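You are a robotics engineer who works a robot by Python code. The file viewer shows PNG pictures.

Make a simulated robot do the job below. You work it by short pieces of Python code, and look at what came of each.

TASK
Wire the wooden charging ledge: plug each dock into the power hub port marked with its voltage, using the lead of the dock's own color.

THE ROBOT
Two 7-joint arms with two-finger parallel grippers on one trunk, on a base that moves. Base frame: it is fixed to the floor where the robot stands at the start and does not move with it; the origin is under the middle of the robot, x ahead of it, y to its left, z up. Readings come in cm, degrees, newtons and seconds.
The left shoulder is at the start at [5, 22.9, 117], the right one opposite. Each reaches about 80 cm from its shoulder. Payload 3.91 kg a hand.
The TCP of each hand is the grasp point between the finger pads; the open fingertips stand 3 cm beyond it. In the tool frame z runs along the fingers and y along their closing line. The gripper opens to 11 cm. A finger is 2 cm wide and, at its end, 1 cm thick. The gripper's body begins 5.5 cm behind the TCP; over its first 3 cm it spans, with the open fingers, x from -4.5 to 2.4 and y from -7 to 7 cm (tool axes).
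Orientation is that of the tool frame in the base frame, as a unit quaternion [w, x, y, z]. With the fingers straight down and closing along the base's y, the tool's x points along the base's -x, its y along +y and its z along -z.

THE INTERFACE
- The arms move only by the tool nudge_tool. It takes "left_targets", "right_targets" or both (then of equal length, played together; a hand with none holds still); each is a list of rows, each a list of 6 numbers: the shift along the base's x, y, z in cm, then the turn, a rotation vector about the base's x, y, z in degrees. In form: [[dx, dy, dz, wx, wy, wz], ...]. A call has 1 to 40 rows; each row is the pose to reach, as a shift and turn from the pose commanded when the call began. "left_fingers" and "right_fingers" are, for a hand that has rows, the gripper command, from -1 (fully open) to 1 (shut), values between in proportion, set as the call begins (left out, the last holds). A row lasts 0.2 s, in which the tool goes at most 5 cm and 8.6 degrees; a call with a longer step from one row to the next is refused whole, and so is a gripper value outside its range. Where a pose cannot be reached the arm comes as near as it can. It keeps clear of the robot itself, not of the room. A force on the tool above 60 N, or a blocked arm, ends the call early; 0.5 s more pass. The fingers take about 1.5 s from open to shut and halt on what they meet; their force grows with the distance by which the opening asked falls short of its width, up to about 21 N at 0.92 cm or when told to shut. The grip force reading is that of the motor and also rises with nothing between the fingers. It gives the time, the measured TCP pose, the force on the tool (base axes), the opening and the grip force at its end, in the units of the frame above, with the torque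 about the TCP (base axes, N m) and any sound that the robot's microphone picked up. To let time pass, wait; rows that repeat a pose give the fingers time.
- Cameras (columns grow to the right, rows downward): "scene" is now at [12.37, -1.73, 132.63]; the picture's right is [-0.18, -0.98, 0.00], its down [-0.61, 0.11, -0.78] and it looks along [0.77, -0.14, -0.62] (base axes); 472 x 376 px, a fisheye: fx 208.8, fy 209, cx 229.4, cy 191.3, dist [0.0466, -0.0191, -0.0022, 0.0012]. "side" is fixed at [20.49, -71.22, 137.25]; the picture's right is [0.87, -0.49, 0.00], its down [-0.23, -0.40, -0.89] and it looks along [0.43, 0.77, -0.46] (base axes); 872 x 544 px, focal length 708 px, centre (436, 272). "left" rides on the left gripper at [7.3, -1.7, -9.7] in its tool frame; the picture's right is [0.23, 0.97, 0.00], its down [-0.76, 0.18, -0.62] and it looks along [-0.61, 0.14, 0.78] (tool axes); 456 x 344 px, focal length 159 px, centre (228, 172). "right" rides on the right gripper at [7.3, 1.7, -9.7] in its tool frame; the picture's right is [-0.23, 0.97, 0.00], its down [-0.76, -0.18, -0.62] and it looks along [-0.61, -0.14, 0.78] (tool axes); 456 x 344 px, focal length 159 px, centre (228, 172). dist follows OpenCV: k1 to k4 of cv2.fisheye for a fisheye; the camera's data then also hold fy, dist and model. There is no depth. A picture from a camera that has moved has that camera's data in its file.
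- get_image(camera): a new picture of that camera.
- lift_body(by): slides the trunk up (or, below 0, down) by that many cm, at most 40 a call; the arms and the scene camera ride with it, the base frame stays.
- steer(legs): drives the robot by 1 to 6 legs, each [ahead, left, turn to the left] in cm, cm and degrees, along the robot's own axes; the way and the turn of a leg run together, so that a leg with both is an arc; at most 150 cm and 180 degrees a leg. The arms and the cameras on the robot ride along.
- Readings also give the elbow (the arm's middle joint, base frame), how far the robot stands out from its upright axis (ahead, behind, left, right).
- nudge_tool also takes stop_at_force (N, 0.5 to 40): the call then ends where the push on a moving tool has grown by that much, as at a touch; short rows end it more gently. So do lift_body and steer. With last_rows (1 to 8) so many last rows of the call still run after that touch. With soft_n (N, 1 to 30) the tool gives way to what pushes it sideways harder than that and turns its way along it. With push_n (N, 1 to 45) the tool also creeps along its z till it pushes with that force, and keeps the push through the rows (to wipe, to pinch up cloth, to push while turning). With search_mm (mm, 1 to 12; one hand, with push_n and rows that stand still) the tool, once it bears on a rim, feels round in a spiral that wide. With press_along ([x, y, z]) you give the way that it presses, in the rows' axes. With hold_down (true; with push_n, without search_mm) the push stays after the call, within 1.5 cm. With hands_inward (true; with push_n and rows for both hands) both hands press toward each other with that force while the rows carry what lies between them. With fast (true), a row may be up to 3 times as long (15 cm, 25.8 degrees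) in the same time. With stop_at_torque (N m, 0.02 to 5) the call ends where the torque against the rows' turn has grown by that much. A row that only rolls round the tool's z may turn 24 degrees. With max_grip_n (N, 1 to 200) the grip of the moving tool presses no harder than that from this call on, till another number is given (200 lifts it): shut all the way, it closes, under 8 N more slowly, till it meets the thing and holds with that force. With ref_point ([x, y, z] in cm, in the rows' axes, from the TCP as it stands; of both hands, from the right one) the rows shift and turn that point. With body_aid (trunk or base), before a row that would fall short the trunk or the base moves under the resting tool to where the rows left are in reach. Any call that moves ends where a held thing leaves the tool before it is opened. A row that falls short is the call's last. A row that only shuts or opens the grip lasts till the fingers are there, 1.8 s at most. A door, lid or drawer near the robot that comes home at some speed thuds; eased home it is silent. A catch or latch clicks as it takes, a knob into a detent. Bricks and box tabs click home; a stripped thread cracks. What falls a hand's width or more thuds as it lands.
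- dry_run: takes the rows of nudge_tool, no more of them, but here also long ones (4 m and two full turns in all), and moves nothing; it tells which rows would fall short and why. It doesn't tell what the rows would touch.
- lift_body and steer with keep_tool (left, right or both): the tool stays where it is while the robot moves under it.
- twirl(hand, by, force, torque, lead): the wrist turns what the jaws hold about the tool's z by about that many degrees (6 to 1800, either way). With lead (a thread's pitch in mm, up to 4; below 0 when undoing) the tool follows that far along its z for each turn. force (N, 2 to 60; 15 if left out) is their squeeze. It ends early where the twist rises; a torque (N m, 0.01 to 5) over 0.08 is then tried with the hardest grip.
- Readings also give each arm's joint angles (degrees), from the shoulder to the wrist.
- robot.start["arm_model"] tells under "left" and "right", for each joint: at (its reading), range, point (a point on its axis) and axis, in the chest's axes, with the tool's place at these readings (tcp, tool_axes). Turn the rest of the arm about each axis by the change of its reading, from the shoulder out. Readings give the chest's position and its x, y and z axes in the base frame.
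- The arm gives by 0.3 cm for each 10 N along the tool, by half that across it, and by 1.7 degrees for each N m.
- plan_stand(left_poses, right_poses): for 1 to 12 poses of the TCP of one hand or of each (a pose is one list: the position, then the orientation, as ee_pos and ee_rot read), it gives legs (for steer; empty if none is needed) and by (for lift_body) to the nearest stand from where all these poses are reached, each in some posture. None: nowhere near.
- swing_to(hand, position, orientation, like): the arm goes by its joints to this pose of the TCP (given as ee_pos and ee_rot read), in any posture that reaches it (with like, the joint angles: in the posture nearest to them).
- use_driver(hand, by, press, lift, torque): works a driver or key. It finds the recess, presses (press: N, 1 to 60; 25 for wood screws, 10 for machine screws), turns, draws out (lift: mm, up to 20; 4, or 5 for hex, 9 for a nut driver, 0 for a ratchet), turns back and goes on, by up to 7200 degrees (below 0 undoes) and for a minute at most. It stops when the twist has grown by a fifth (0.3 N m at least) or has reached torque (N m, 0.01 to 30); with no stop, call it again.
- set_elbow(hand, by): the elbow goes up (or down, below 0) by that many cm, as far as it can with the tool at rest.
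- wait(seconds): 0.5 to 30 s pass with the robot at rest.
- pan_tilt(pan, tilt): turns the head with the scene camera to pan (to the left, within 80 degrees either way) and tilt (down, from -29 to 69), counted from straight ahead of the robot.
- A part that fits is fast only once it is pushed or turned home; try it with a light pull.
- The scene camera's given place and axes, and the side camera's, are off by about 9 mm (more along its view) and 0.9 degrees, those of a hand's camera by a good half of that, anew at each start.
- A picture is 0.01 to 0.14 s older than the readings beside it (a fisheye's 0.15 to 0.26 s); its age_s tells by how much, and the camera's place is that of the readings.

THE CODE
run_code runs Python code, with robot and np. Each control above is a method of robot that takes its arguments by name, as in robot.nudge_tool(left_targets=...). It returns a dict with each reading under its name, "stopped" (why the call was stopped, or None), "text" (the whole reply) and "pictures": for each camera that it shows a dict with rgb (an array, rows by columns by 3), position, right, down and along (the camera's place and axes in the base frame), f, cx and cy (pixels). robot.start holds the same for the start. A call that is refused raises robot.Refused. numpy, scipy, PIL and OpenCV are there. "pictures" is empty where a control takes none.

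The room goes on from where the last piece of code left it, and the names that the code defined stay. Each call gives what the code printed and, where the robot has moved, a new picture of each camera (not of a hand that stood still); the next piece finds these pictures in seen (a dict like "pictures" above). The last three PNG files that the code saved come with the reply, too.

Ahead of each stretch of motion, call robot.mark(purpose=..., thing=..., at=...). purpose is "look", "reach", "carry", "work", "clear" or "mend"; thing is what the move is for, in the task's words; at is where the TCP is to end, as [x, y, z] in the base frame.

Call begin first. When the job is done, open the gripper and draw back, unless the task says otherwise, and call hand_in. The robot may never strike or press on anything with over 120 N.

Request:
begin()

```text
The code runs in /workdir/runs/start0.
time_s: 0.0
left_ee_pos: [34.86, 4.9, 118.83]
left_ee_rot: [0.0, -0.001, 1.0, 0.0]
left_wrist_force: [-0.5, -0.2, 0.0]
left_wrist_torque: [-0.02, 0.04, 0.01]
left_finger_gap: 10.99
left_finger_force: 0.0
left_joint angles: [105.5, 21.1, -67.4, 104.1, -67.4, 112.6, -89.5]
left_elbow: [33.31, 32.12, 125.53]
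right_ee_pos: [37.36, -24.53, 119.65]
right_ee_rot: [0.001, -0.001, 1.0, 0.001]
right_wrist_force: [0.1, 0.5, -0.8]
right_wrist_torque: [-0.02, 0.01, 0.0]
right_finger_gap: 11.0
right_finger_force: 0.0
right_joint angles: [-16.4, 138.2, 37.1, 108.5, -43.0, 85.7, -140.2]
right_elbow: [13.42, -42.63, 139.67]
trunk travel left (down, up): [-39.0, 11.3]
robot x, y, heading: [0.22, -0.18, -0.1]
stands out: [42.0, 29.5, 38.7, 50.1]
chest position: [-0.03, -0.06, 117.05]
chest axes: [[1.0, 0.0, 0.0], [0.0, 1.0, 0.0], [0.0, 0.0, 1.0]]
head pan, tilt: [-10.4, 38.6]
at 0 s; pictures: scene, right, left, side
```

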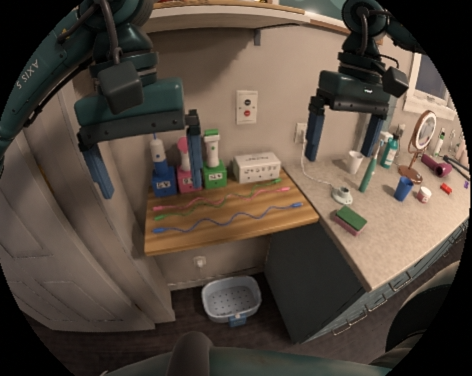

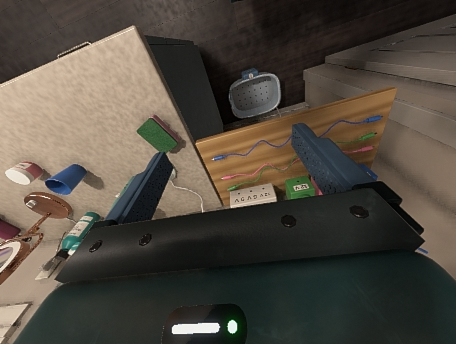

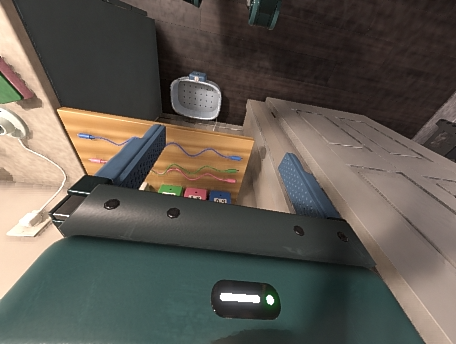

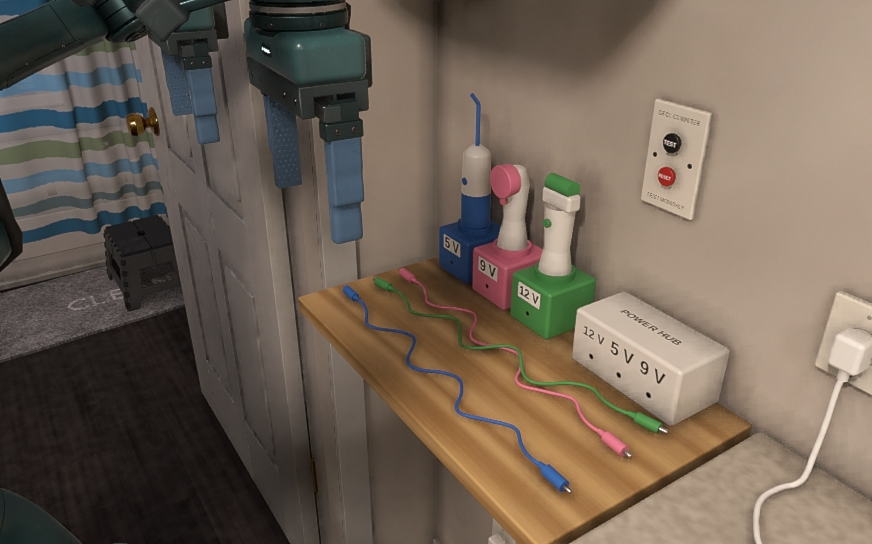

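```python
from PIL import Image
import cv2, json
print(robot.start.keys())
P=robot.start['pictures']
for k,v in P.items():
    print(k,{a:b for a,b in v.items() if a!='rgb'})
def crop(p,box,s,name):
    im=Image.fromarray(p['rgb'] if isinstance(p,dict) else p).crop(box)
    im=im.resize((int(im.width*s),int(im.height*s)),Image.BICUBIC); im.save(name)
crop(P['side'],(290,200,780,544),3,'a.png')
crop(P['scene'],(130,110,340,270),6,'b.png')
print(robot.start['arm_model'])
print([m for m in dir(robot) if not m.startswith('_')])
```

```text
dict_keys(['stopped', 'text', 'time_s', 'left_ee_pos', 'left_ee_rot', 'left_wrist_force', 'left_wrist_torque', 'left_finger_gap', 'left_finger_force', 'left_joint angles', 'left_elbow', 'right_ee_pos', 'right_ee_rot', 'right_wrist_force', 'right_wrist_torque', 'right_finger_gap', 'right_finger_force', 'right_joint angles', 'right_elbow', 'trunk travel left (down, up)', 'robot x, y, heading', 'stands out', 'chest position', 'chest axes', 'head pan, tilt', 'pictures', 'arm_model'])
scene {'position': array([ 12.37,  -1.73, 132.63]), 'right': array([-0.1803, -0.9836,  0.    ]), 'down': array([-0.6133,  0.1124, -0.7818]), 'along': array([ 0.769 , -0.141 , -0.6235]), 'f': 208.8, 'cx': 229.4, 'cy': 191.3, 'fy': 209.0, 'dist': array([ 0.0466, -0.0191, -0.0022,  0.0012]), 'model': 'fisheye', 'age_s': 0.224}
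right {'position': array([ 29.86, -22.93, 129.36]), 'right': array([ 2.279e-01,  9.737e-01, -2.000e-04]), 'down': array([ 0.7624, -0.1782,  0.6221]), 'along': array([ 0.6057, -0.1419, -0.7829]), 'f': 159.1, 'cx': 228.0, 'cy': 172.0, 'age_s': 0.036}
left {'position': array([ 27.58,   3.16, 128.63]), 'right': array([-2.262e-01,  9.741e-01,  6.000e-04]), 'down': array([0.7622, 0.1766, 0.6227]), 'along': array([ 0.6066,  0.1413, -0.7824]), 'f': 159.1, 'cx': 228.0, 'cy': 172.0, 'age_s': 0.047}
side {'position': array([ 20.49, -71.22, 137.25]), 'right': array([ 0.8728, -0.488 ,  0.    ]), 'down': array([-0.2264, -0.4049, -0.8859]), 'along': array([ 0.4323,  0.7732, -0.4639]), 'f': 707.6, 'cx': 436.0, 'cy': 272.0, 'age_s': 0.078}
{'left': {'at': [105.55, 21.1, -67.42, 104.1, -67.42, 112.59, -89.48], 'range': [[-66.0, 170.0], [-23.0, 147.0], [-147.0, 147.0], [2.0, 144.0], [-164.0, 164.0], [-115.0, 115.0], [-172.0, 172.0]], 'point': [[5.0, 16.46, 0.0], [5.0, 22.9, 0.0], [13.36, 26.25, 2.33], [33.3, 32.33, 8.67], [35.07, 23.75, 13.07], [34.9, 4.92, 20.91], [34.9, 4.92, 15.41]], 'axis': [[0.0, -1.0, 0.0], [-0.268, 0.0, 0.9634], [-0.8988, -0.3599, -0.25], [0.3806, -0.3583, -0.8525], [0.0083, 0.9232, -0.3843], [1.0, -0.0091, -0.0002], [0.0002, 0.0001, 1.0]], 'slides': [False, False, False, False, False, False, False], 'tcp': [34.9, 4.92, 1.91], 'tool_axes': [[-1.0, 0.0, 0.0002], [0.0, 1.0, -0.0001], [-0.0002, -0.0001, -1.0]]}, 'right': {'at': [-16.41, 138.2, 37.09, 108.5, -43.02, 85.7, -140.24], 'range': [[-66.0, 170.0], [-23.0, 147.0], [-147.0, 147.0], [2.0, 144.0], [-164.0, 164.0], [-115.0, 115.0], [-172.0, 172.0]], 'point': [[5.0, -16.46, 0.0], [5.0, -22.9, 0.0], [6.96, -29.1, 6.65], [13.28, -42.66, 22.49], [21.6, -37.52, 23.23], [37.24, -24.51, 21.7], [37.24, -24.51, 16.2]], 'axis':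 [[0.0, -1.0, 0.0], [-0.9593, 0.0, 0.2825], [0.2106, -0.6665, 0.7151], [-0.4284, 0.5946, 0.6804], [0.7665, 0.6379, -0.0749], [-0.6397, 0.7687, 0.0], [0.0001, 0.0001, -1.0]], 'slides': [False, False, False, False, False, False, False], 'tcp': [37.24, -24.5, 2.7], 'tool_axes': [[-1.0, -0.0001, -0.0001], [-0.0001, 1.0, 0.0001], [0.0001, 0.0001, -1.0]]}}
['Refused', 'start']
at 0 s; pictures: a.png, b.png
```

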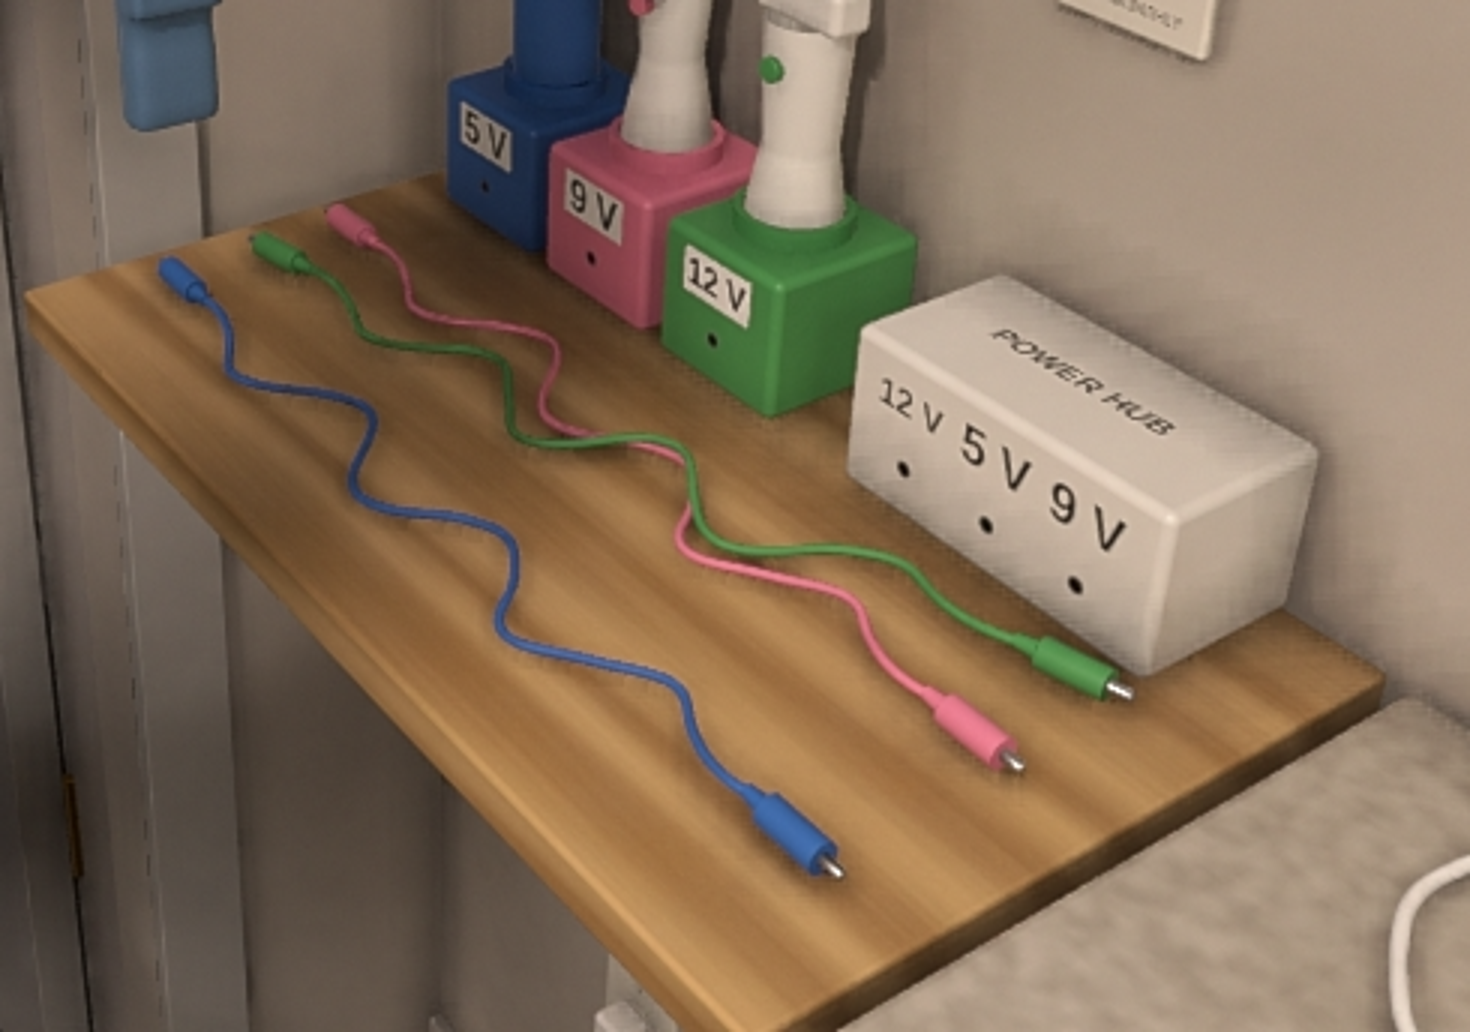

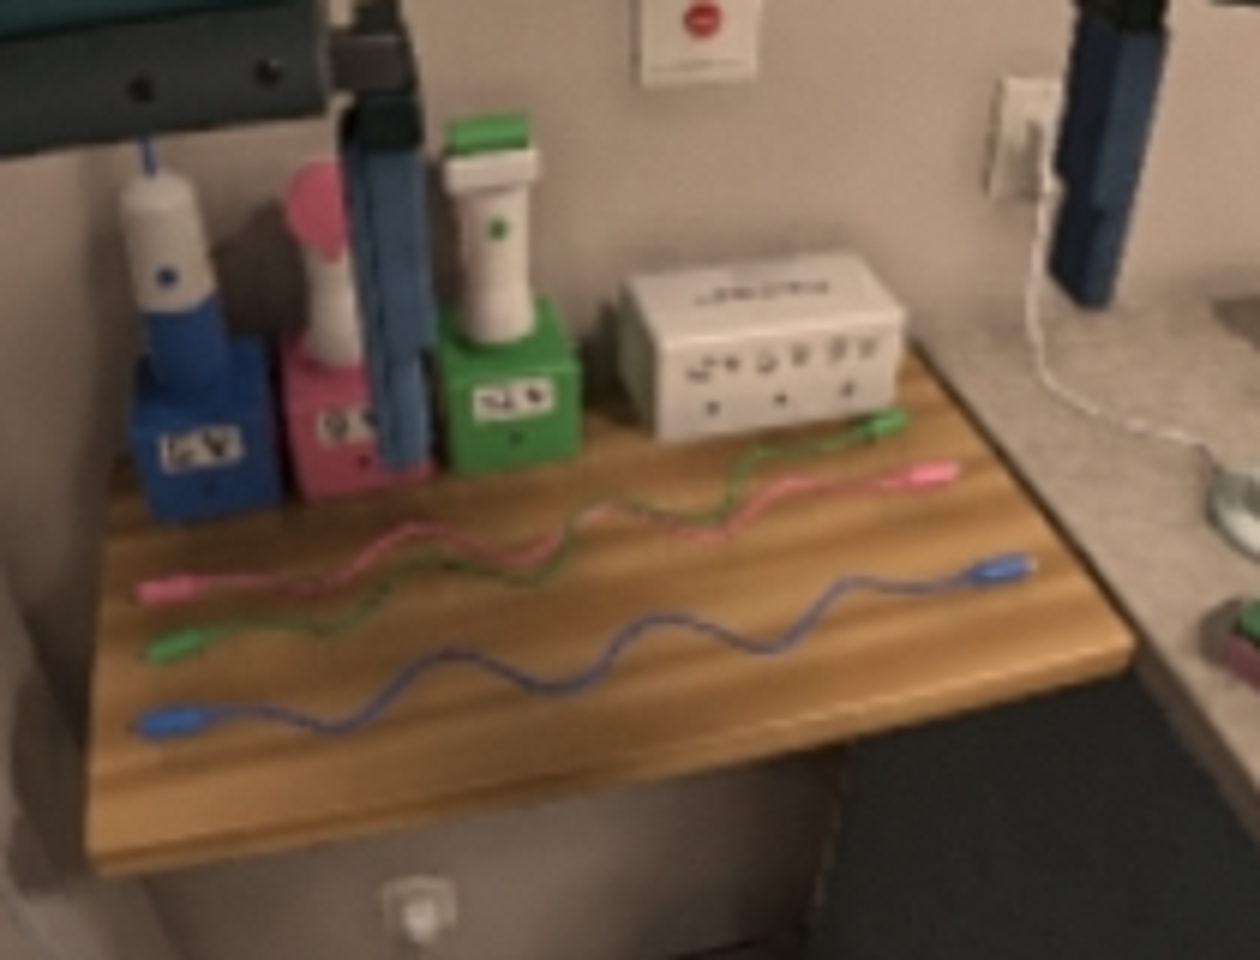

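```python
def avg(cam,n=6):
    ps=[robot.get_image(camera=cam) for _ in range(n)]
    ps=[p['pictures'][cam] for p in ps]
    p=dict(ps[-1]); p['rgb']=np.mean([q['rgb'].astype(float) for q in ps],0).round().astype(np.uint8); return p
S0={c:avg(c) for c in ['scene','side','left','right']}
crop(S0['left'],(50,90,270,220),6,'a.png')
crop(S0['right'],(185,80,405,220),6,'b.png')
crop(S0['scene'],(0,0,472,376),3,'c.png')
for k,v in S0.items():
    print(k,{a:b for a,b in v.items() if a!='rgb'})
```

```text
scene {'position': array([ 12.37,  -1.73, 132.63]), 'right': array([-0.1803, -0.9836,  0.    ]), 'down': array([-0.6133,  0.1124, -0.7818]), 'along': array([ 0.769 , -0.141 , -0.6235]), 'f': 208.8, 'cx': 229.4, 'cy': 191.3, 'fy': 209.0, 'dist': array([ 0.0466, -0.0191, -0.0022,  0.0012]), 'model': 'fisheye', 'age_s': 0.224}
side {'position': array([ 20.49, -71.22, 137.25]), 'right': array([ 0.8728, -0.488 ,  0.    ]), 'down': array([-0.2264, -0.4049, -0.8859]), 'along': array([ 0.4323,  0.7732, -0.4639]), 'f': 707.6, 'cx': 436.0, 'cy': 272.0, 'age_s': 0.078}
left {'position': array([ 27.58,   3.16, 128.63]), 'right': array([-2.262e-01,  9.741e-01,  6.000e-04]), 'down': array([0.7622, 0.1766, 0.6227]), 'along': array([ 0.6066,  0.1413, -0.7824]), 'f': 159.1, 'cx': 228.0, 'cy': 172.0, 'age_s': 0.047}
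right {'position': array([ 29.86, -22.93, 129.36]), 'right': array([ 2.279e-01,  9.737e-01, -2.000e-04]), 'down': array([ 0.7624, -0.1782,  0.6221]), 'along': array([ 0.6057, -0.1419, -0.7829]), 'f': 159.1, 'cx': 228.0, 'cy': 172.0, 'age_s': 0.036}
at 0 s; pictures: a.png, b.png, c.png
```

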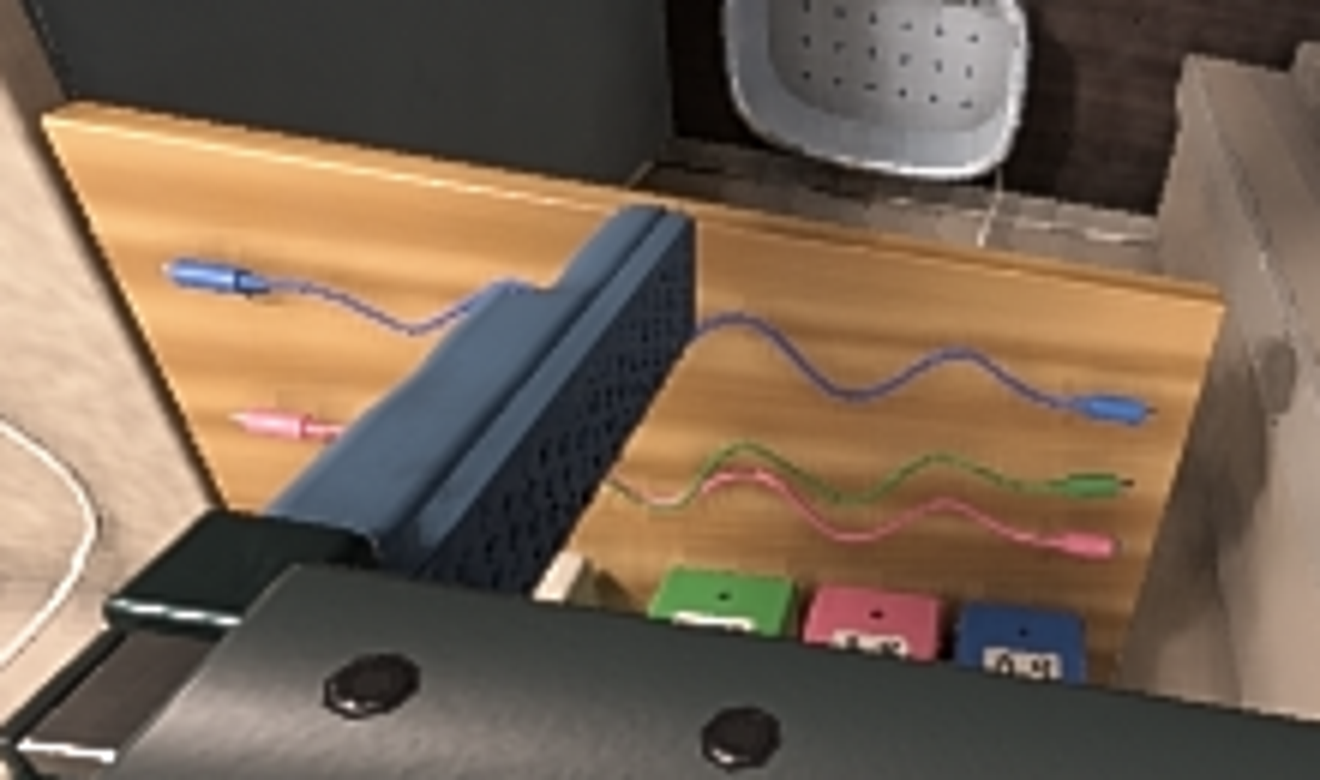

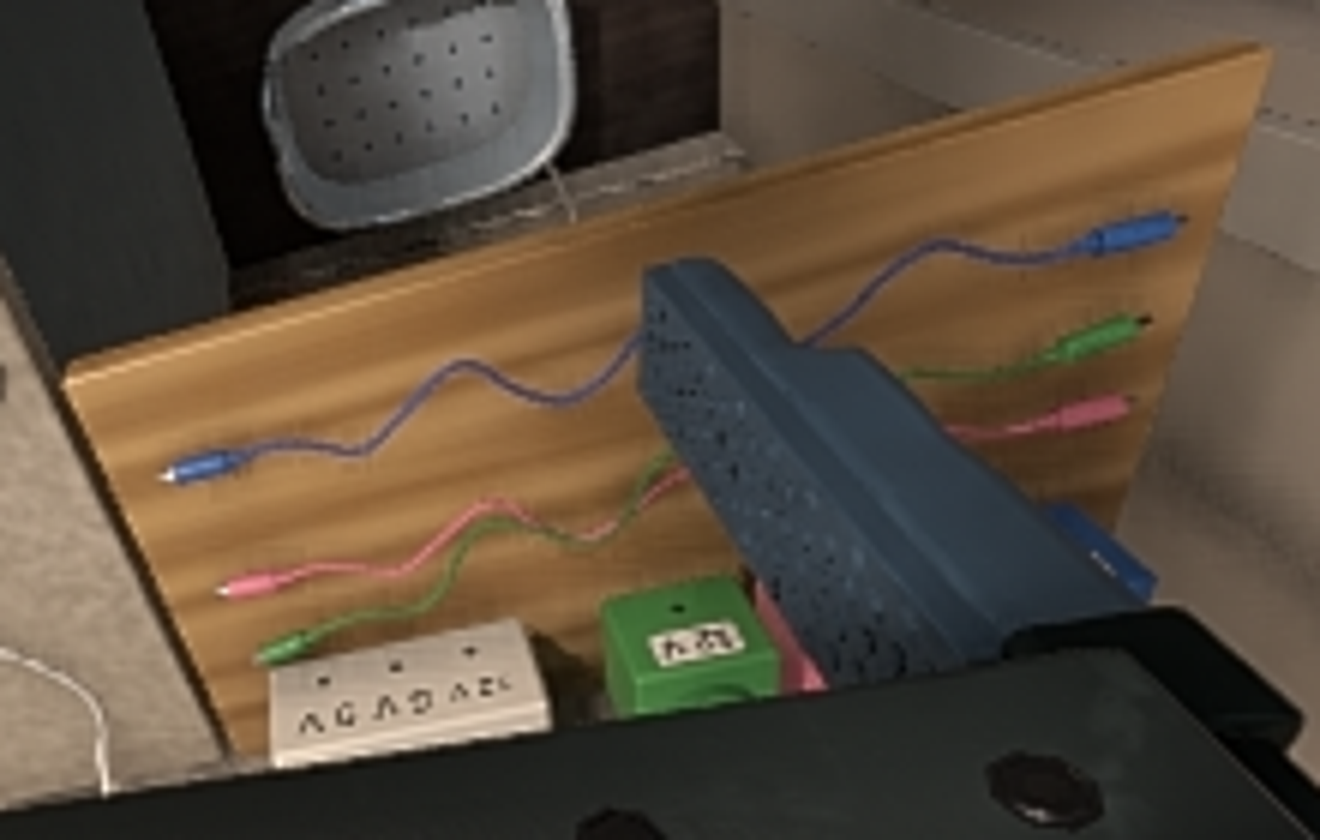

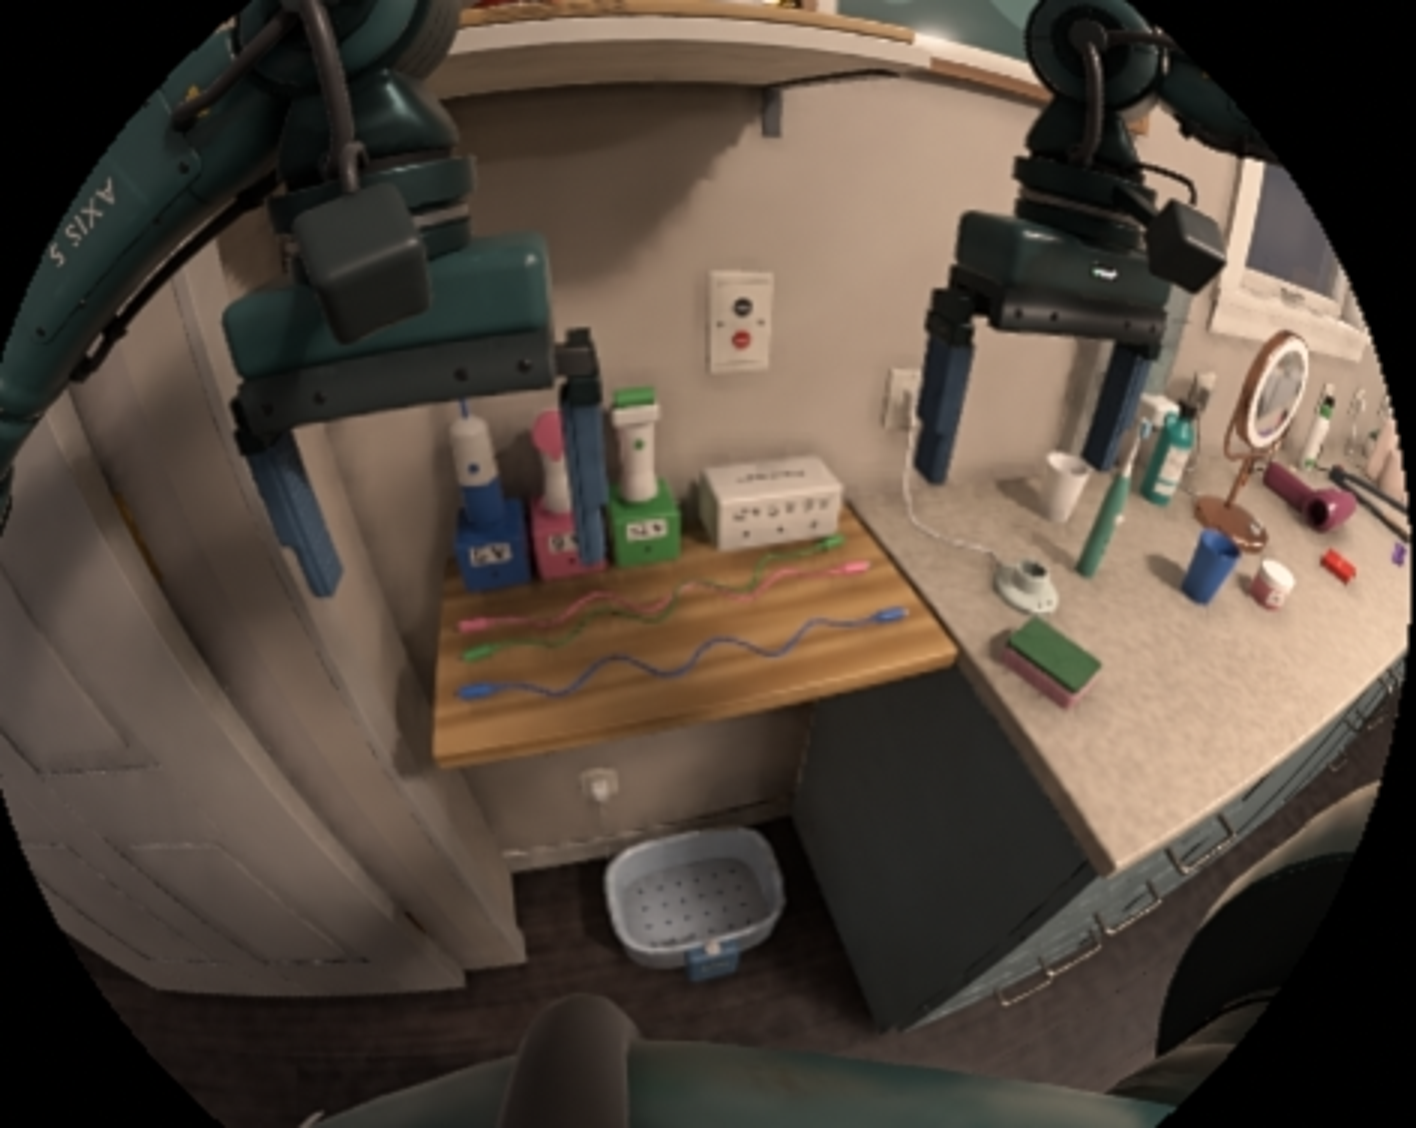

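```python
from scipy.spatial.transform import Rotation as Rot
from scipy.optimize import least_squares
np.set_printoptions(precision=2,suppress=True,linewidth=150)
def camR(p): 
    M=np.array([p['right'],p['down'],p['along']]).T
    u,s,vt=np.linalg.svd(M); return u@vt
def campose(p,c=None):
    R=camR(p); t=np.array(p['position'],float)
    if c is not None:
        t=t+R@c[:3]; R=R@Rot.from_rotvec(np.radians(c[3:6])).as_matrix()
    return R,t
def proj(p,X,c=None):
    R,t=campose(p,c); x=(np.asarray(X,float)-t)@R
    if p.get('model')=='fisheye':
        r=np.hypot(x[...,0],x[...,1]); th=np.arctan2(r,x[...,2]); k=p['dist']
        td=th*(1+k[0]*th**2+k[1]*th**4+k[2]*th**6+k[3]*th**8)
        return np.stack([p['cx']+p['f']*td*x[...,0]/r,p['cy']+p['fy']*td*x[...,1]/r],-1)
    return np.stack([p['cx']+p['f']*x[...,0]/x[...,2],p['cy']+p['f']*x[...,1]/x[...,2]],-1)
def ray(p,uv,c=None):
    R,t=campose(p,c)
    if p.get('model')=='fisheye':
        a=(uv[0]-p['cx'])/p['f']; b=(uv[1]-p['cy'])/p['fy']; td=np.hypot(a,b); th=td; k=p['dist']
        for _ in range(30): th=td/(1+k[0]*th**2+k[1]*th**4+k[2]*th**6+k[3]*th**8)
        d=np.array([a/td*np.sin(th),b/td*np.sin(th),np.cos(th)])
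    else:
        d=np.array([(uv[0]-p['cx'])/p['f'],(uv[1]-p['cy'])/p['f'],1.]); d/=np.linalg.norm(d)
    return t,R@d
def onplane(p,uv,val,ax=2,c=None):
    t,d=ray(p,uv,c); return t+d*(val-t[ax])/d[ax]
def tri(rs):
    A=sum(np.eye(3)-np.outer(d,d) for t,d in rs); b=sum((np.eye(3)-np.outer(d,d))@t for t,d in rs)
    X=np.linalg.solve(A,b); return X,[np.linalg.norm(np.cross(X-t,d)) for t,d in rs]
sd=lambda x,y:('side',(290+x/3,200+y/3)); sc=lambda x,y:('scene',(130+x/6,110+y/6))
lf=lambda x,y:('left',(50+x/6,90+y/6)); rt=lambda x,y:('right',(185+x/6,80+y/6))
F={
'dB':[sd(486,186),sc(211,487),lf(1023,632)],
'dP':[sd(591,258),sc(364,461),lf(877,614)],
'dG':[sd(712,340),sc(516,437),lf(724,596),rt(679,608)],
'h12':[sd(904,469),sc(712,408),rt(471,652)],
'h5':[sd(986,524),sc(781,399),rt(396,667)],
'h9':[sd(1075,585),sc(848,390),rt(323,681)],
'cFL':[sd(25,294),sc(88,855),lf(1224,306),rt(1271,52)],
'cFR':[sc(1133,640),lf(43,119),rt(65,385)],
'bL':[sd(178,277),sc(168,722),lf(1115,409),rt(1136,232)],
'gL':[sd(276,252),sc(175,646),lf(1090,485),rt(1103,336)],
'pL':[sd(348,222),sc(166,592),lf(1085,544),rt(1095,410)],
'bR':[sd(793,833),sc(1000,570),lf(206,276),rt(202,467)],
'pR':[sd(973,731),sc(926,473),lf(274,422),rt(254,584)],
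'gR':[sd(1073,667),sc(880,425),rt(287,648)],
'hubBL':[sd(849,470),sc(660,442),rt(518,619),lf(568,549)],
'gBR':[sd(772,417),sc(578,456),rt(602,598),lf(672,566)],
}
for k,o in F.items():
    X,e=tri([ray(S0[c],uv) for c,uv in o]); print(k,X,np.array(e))
```

```text
dB [68.7   9.93 89.76] [0.23 0.32 0.11]
dP [69.34  1.27 89.71] [0.28 0.48 0.25]
dG [70.06 -7.65 89.54] [0.3  0.57 0.4  0.47]
h12 [ 70.56 -19.61  89.9 ] [0.3  0.5  0.25]
h5 [ 70.81 -23.99  89.89] [0.26 0.47 0.26]
h9 [ 71.06 -28.39  89.88] [0.25 0.48 0.28]
cFL [46.83 15.35 86.77] [0.53 0.06 0.26 0.47]
cFR [ 50.63 -37.74  86.31] [0.61 0.56 0.18]
bL [53.11 11.49 87.99] [0.48 0.25 0.18 0.43]
gL [58.15 11.44 88.07] [0.43 0.27 0.13 0.36]
pL [62.35 12.2  88.16] [0.3  0.22 0.06 0.36]
bR [ 55.95 -31.81  87.79] [0.27 0.52 0.43 0.22]
pR [ 64.32 -30.94  87.87] [0.29 0.71 0.45 0.3 ]
gR [ 69.58 -30.21  88.07] [0.3  0.49 0.25]
hubBL [ 70.35 -16.53  87.87] [0.08 0.59 0.18 0.45]
gBR [ 70.62 -11.29  87.3 ] [0.16 0.53 0.45 0.42]
at 0 s; pictures: none, as the robot has not moved
```

```python
CAMS=['scene','side','left','right']
OBS=[]  # (name, cam, pic, uv, sigma)
for k,o in F.items():
    for c,uv in o: OBS.append((k,c,S0[c],np.array(uv),0.3 if k[0] in 'dh' and k!='hubBL' else 0.8))
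def bundle(OBS,extra=None,verbose=True):
    names=sorted({o[0] for o in OBS}); names=[n for n in names if sum(o[0]==n for o in OBS)>1]
    O=[o for o in OBS if o[0] in names]
    X0=[tri([ray(o[2],o[3]) for o in O if o[0]==n])[0] for n in names]
    def unpack(x):
        return {c:x[6*i:6*i+6] for i,c in enumerate(CAMS)},{n:x[24+3*i:27+3*i] for i,n in enumerate(names)}
    def res(x):
        C,X=unpack(x); r=[]
        for n,c,p,uv,s in O: r+=list((proj(p,X[n],C[c])-uv)/s)
        for c in CAMS:
            k=1 if c in('scene','side') else .55
            r+=list(C[c]/(k*np.array([.45,.45,.7,.52,.52,.52])))
        if extra: r+=list(extra(C,X))
        return np.array(r)
    s=least_squares(res,np.r_[np.zeros(24),np.ravel(X0)])
    C,X=unpack(s.x); cov=np.linalg.inv(s.jac.T@s.jac); sC,sX=unpack(np.sqrt(np.diag(cov)))
    if verbose:
        for c in CAMS: print(c,C[c],sC[c])
        for n in names: print(n,X[n],sX[n],np.round([np.linalg.norm(proj(o[2],X[n],C[o[1]])-o[3]) for o in O if o[0]==n],1))
    return C,X
def ex(C,X):
    z=np.array([X[k][2] for k in['bL','gL','pL','bR','pR','gR']]); z2=np.array([X[k][2] for k in['dB','dP','dG']]);z3=np.array([X[k][2] for k in['h12','h5','h9']])
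    return np.r_[(z-z.mean())/.1,(z2-z2.mean())/.02,(z3-z3.mean())/.02]
C,X=bundle(OBS,ex)
crop(S0['side'],(430,200,740,440),5,'a.png')
crop(S0['side'],(520,390,700,510),8,'b.png')
crop(S0['side'],(0,0,872,544),1.8,'c.png')
```

```text
scene [-0.12  0.13  0.33 -0.4   0.11  0.34] [0.37 0.35 0.33 0.3  0.3  0.21]
side [ 0.17  0.15  0.1  -0.1   0.39  0.15] [0.38 0.38 0.57 0.23 0.24 0.26]
left [-0.03 -0.   -0.29 -0.04 -0.08 -0.13] [0.23 0.21 0.28 0.23 0.24 0.2 ]
right [ 0.05  0.01 -0.02 -0.03  0.07 -0.05] [0.21 0.21 0.28 0.23 0.23 0.2 ]
bL [53.62 11.73 87.26] [0.4  0.38 0.51] [0.2 0.2 0.5 0. ]
bR [ 56.26 -32.07  87.26] [0.38 0.28 0.5 ] [0.  0.2 0.2 0.1]
cFL [47.25 15.6  86.13] [0.37 0.43 0.55] [0.3 0.9 0.3 0.4]
cFR [ 50.67 -37.88  85.93] [0.48 0.5  0.75] [0.5 0.2 0.2]
dB [69.71 10.05 88.84] [0.54 0.35 0.5 ] [0.  0.1 0. ]
dG [70.72 -7.7  88.84] [0.52 0.25 0.5 ] [0.1 0.3 0.1 0.2]
dP [70.2   1.2  88.84] [0.53 0.29 0.5 ] [0.1 0.3 0.2]
gBR [ 71.33 -11.38  86.66] [0.55 0.28 0.54] [0.4 0.3 0.6 0.3]
gL [58.79 11.73 87.26] [0.45 0.39 0.51] [0.3 0.1 0.6 0.5]
gR [ 70.19 -30.43  87.23] [0.53 0.3  0.51] [0.2 0.5 0.1]
h12 [ 71.35 -19.65  88.96] [0.52 0.25 0.49] [0.1 0.1 0.1]
h5 [ 71.61 -24.07  88.97] [0.52 0.26 0.49] [0.  0.1 0.1]
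h9 [ 71.83 -28.52  88.97] [0.52 0.27 0.49] [0.1 0.2 0.2]
hubBL [ 71.1  -16.74  87.21] [0.54 0.27 0.53] [0.4 0.9 0.7 1.5]
pL [63.18 12.59 87.28] [0.49 0.4  0.51] [0.3 0.5 0.6 0.5]
pR [ 64.71 -31.25  87.26] [0.46 0.29 0.5 ] [0.2 0.6 0.2 0.1]
at 0 s; pictures: a.png, b.png, c.png
```

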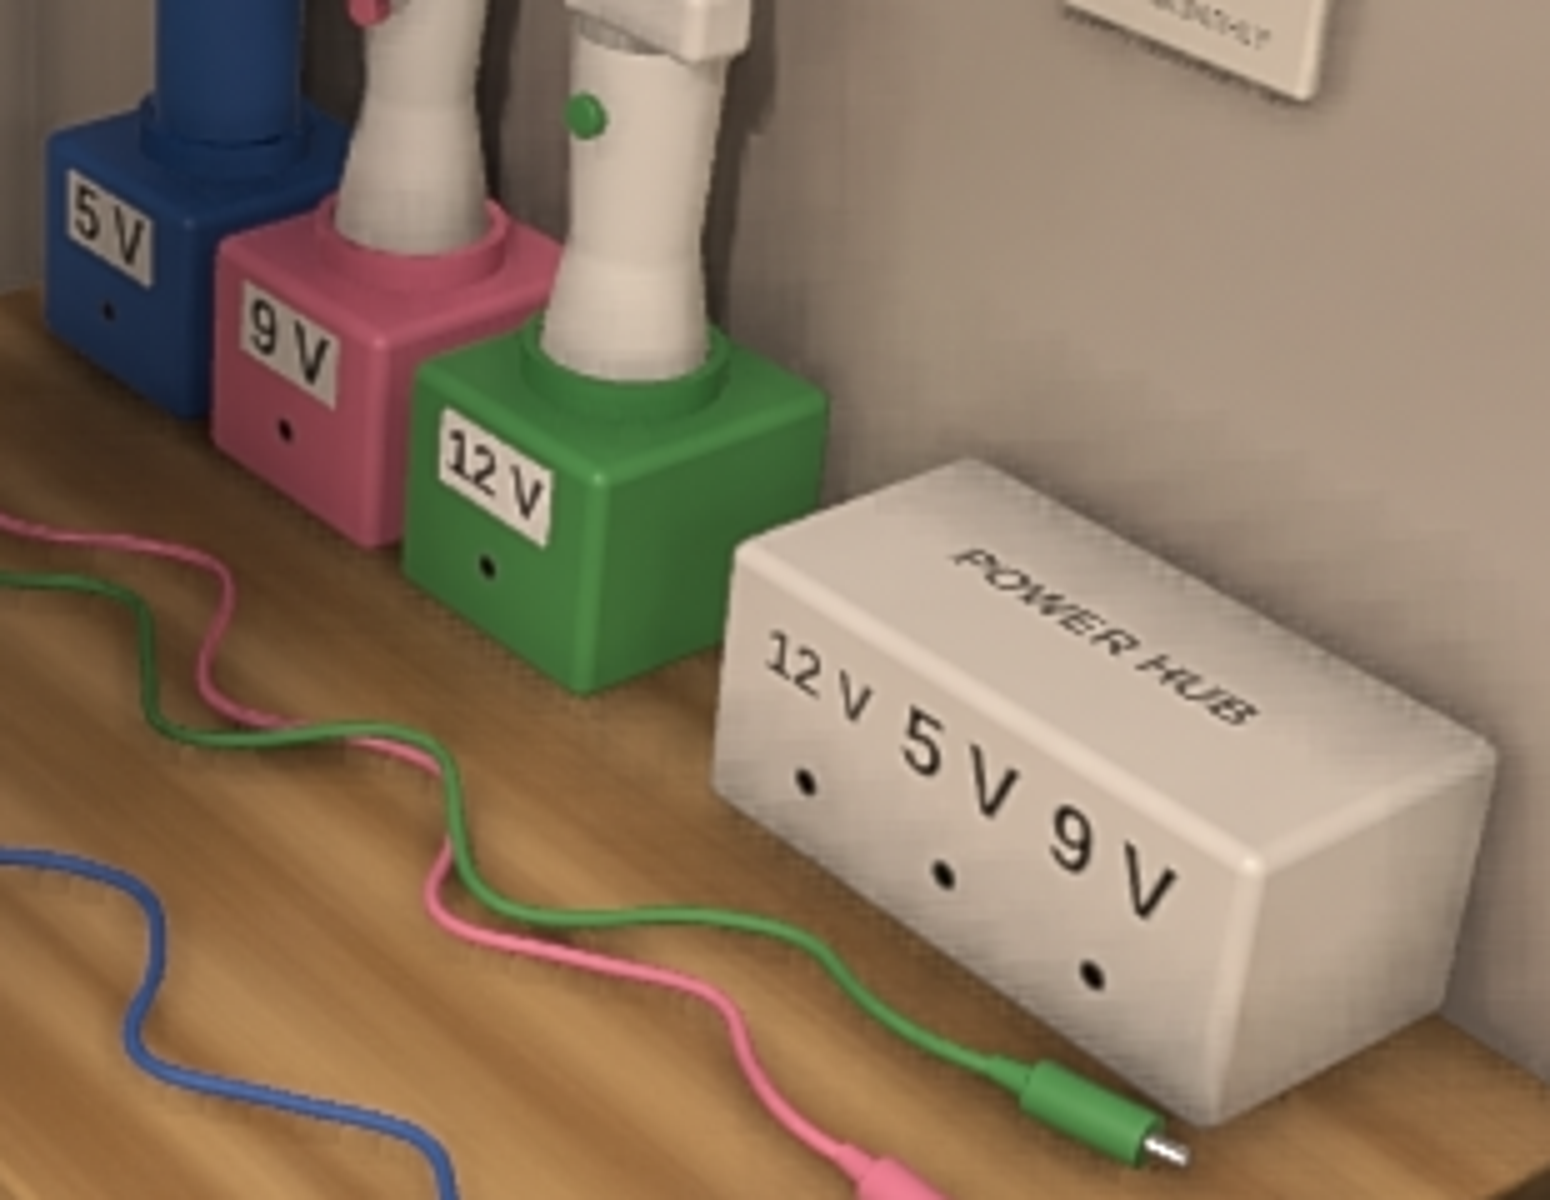

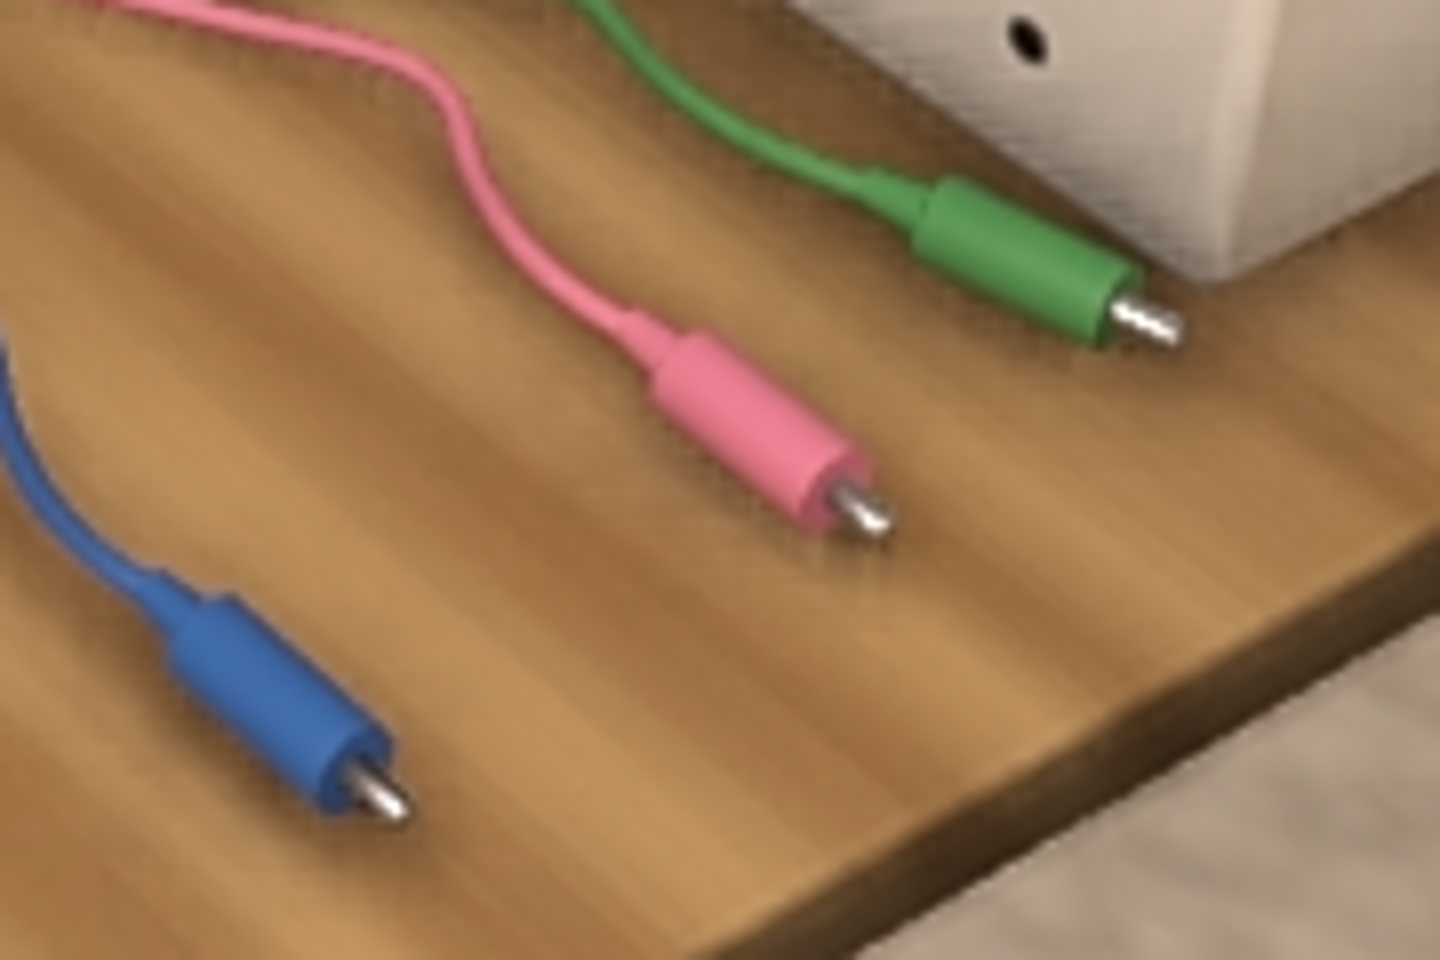

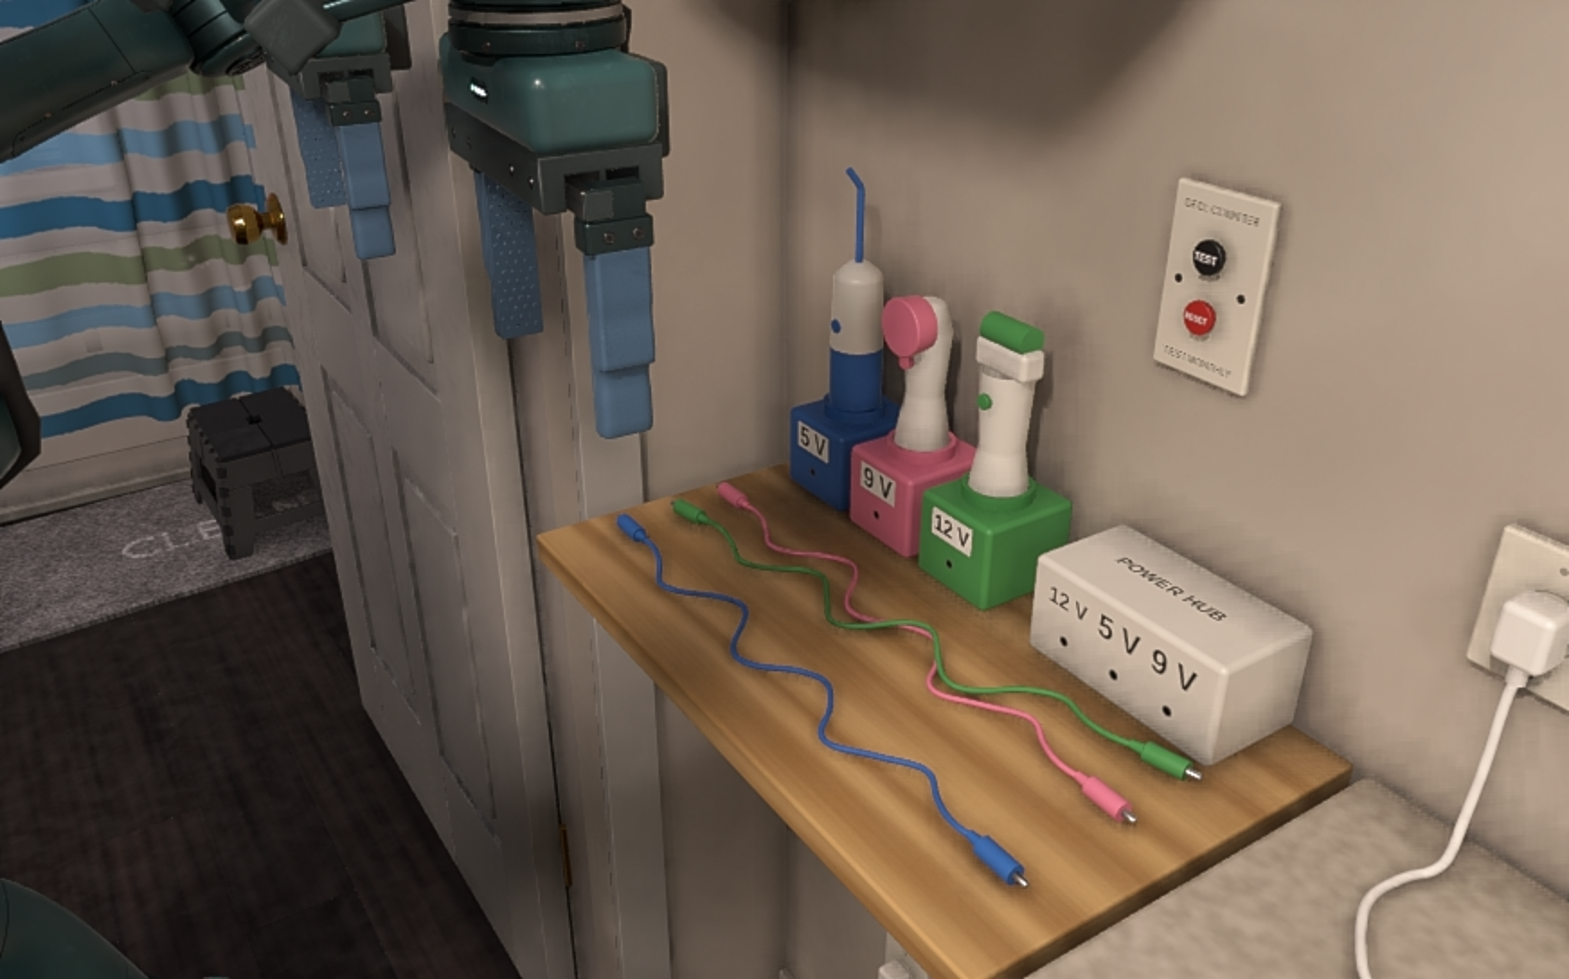

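```python
sc3=lambda x,y:(x/3,y/3)
for n,uv in dict(doorL=(155,990),doorR=(465,988),jamb=(525,960),wallbase=(512,872),wallbase2=(790,815),cab=(885,1030)).items():
    print(n,onplane(S0['scene'],sc3(*uv),0,2,C['scene']))
print('counter corner',onplane(S0['scene'],sc3(1112,868),86,2,C['scene']))
def T2(a,b): 
    X_,e=tri([ray(S0['side'],a,C['side']),ray(S0['scene'],b,C['scene'])]); return X_,np.round(e[0],2)
s18=lambda x,y:(x/1.8,y/1.8)
print('test',T2(s18(1207,257),sc3(743,306)),'reset',T2(s18(1197,319),sc3(741,340)))
print('green btn',T2(s18(984,402),sc(498,229)[1]),'blue btn',T2(s18(836,326),sc(167,275)[1]))
print('pink head',T2(s18(903,322),sc(325,207)[1]))
print('green head corner',T2(s18(1028,362),sc(537,158)[1]))
s5=lambda x,y:(430+x/5,200+y/5)
print('hub top FR',T2(s5(1250,862),sc(903,310)[1]),'FL',T2(s5(738,550),sc(660,342)[1]),'BR',T2(s5(1495,750),sc(862,252)[1]))
print('green top FR',T2(s5(598,478),sc(577,343)[1]))
print('hub bottom FR',onplane(S0['side'],s5(1212,1126),86.6,2,C['side']))
print('wall corner',onplane(S0['side'],s18(790,200),77.5,0,C['side']))
s8=lambda x,y:(520+x/8,390+y/8)
for n,pts in dict(b=[(150,585),(205,630),(355,768),(405,812)],p=[(625,325),(682,366),(835,490),(888,527)],g=[(865,183),(935,212),(1120,306),(1180,332)]).items():
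    Q=np.array([onplane(S0['side'],s8(*q),87.26,2,C['side']) for q in pts]); print(n,Q.ravel(),np.linalg.norm(np.diff(Q,axis=0),axis=1),np.degrees(np.arctan2(*(Q[3]-Q[0])[[1,0]])))
print('dia',np.hypot(1143-1100,268-348)/8/707.6*np.dot(X['gR']-S0['side']['position'],S0['side']['along']))
# top view
def topview(p,c,z,x0=44,x1=80,y0=-42,y1=20,s=22):
    xs=np.arange(x1,x0,-1/s); ys=np.arange(y1,y0,-1/s)
    G=np.stack(list(np.meshgrid(xs,ys,indexing='ij'))+[np.full((len(xs),len(ys)),z)],-1)
    uv=(proj(p,G,c)-0.5).astype(np.float32)
    im=cv2.remap(p['rgb'],uv[...,0],uv[...,1],cv2.INTER_CUBIC)
    st=5 if x1-x0>15 else 1
    for x in range(int(np.ceil(x0/st))*st,int(x1)+1,st):
        r=int(round((x1-x)*s)); cv2.line(im,(0,r),(12,r),(255,255,0),1); cv2.putText(im,str(x),(14,r+4),0,.45,(255,255,0),1)
        for y in range(int(np.ceil(y0/st))*st,int(y1)+1,st):
            q=int(round((y1-y)*s)); cv2.circle(im,(q,r),1,(255,255,0),-1)
    for y in range(int(np.ceil(y0/st))*st,int(y1)+1,st):
        q=int(round((y1-y)*s)); cv2.putText(im,str(y),(q-10,14),0,.45,(255,255,0),1)
    return im
Image.fromarray(topview(S0['side'],C['side'],87.0)).save('a.png')
crop(S0['left'],(0,0,456,344),3,'b.png')
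crop(S0['side'],(140,0,400,260),5,'c.png')
```

```text
doorL [ 44.87 119.82   0.  ]
doorR [49.86 38.2   0.  ]
jamb [55.21 25.07  0.  ]
wallbase [76.38 27.01  0.  ]
wallbase2 [ 80.13 -38.37   0.  ]
cab [ 26.03 -43.13   0.  ]
counter corner [ 22.7  -40.31  86.  ]
test (array([ 78.52, -20.12, 114.35]), np.float64(0.14)) reset (array([ 78.59, -20.04, 110.41]), np.float64(0.11))
green btn (array([ 72.88,  -7.55, 101.31]), np.float64(0.06)) blue btn (array([ 71.76,  10.22, 101.37]), np.float64(0.08))
pink head (array([ 72.01,   1.46, 104.28]), np.float64(0.11))
green head corner (array([ 74.36,  -9.97, 104.74]), np.float64(0.05))
hub top FR (array([ 72.28, -31.69,  93.96]), np.float64(0.11)) FL (array([ 71.47, -16.37,  93.79]), np.float64(0.15)) BR (array([ 79.49, -31.69,  94.21]), np.float64(0.0))
green top FR (array([ 71.18, -11.61,  93.97]), np.float64(0.6))
hub bottom FR [ 72.79 -31.61  86.6 ]
wall corner [ 77.5   27.69 106.64]
b [ 56.15 -29.7   87.26  56.26 -30.68  87.26  56.4  -33.43  87.26  56.47 -34.29  87.26] [0.98 2.76 0.86] -86.06366560687881
p [ 64.6  -28.87  87.26  64.7  -29.86  87.26  64.8  -32.63  87.26  64.91 -33.48  87.26] [1.   2.77 0.85] -86.1124942398628
g [ 69.43 -28.24  87.26  69.83 -29.17  87.26  70.59 -31.83  87.26  70.89 -32.6   87.26] [1.01 2.77 0.83] -71.43753607437527
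dia 1.2230321567797293
at 0 s; pictures: a.png, b.png, c.png
```

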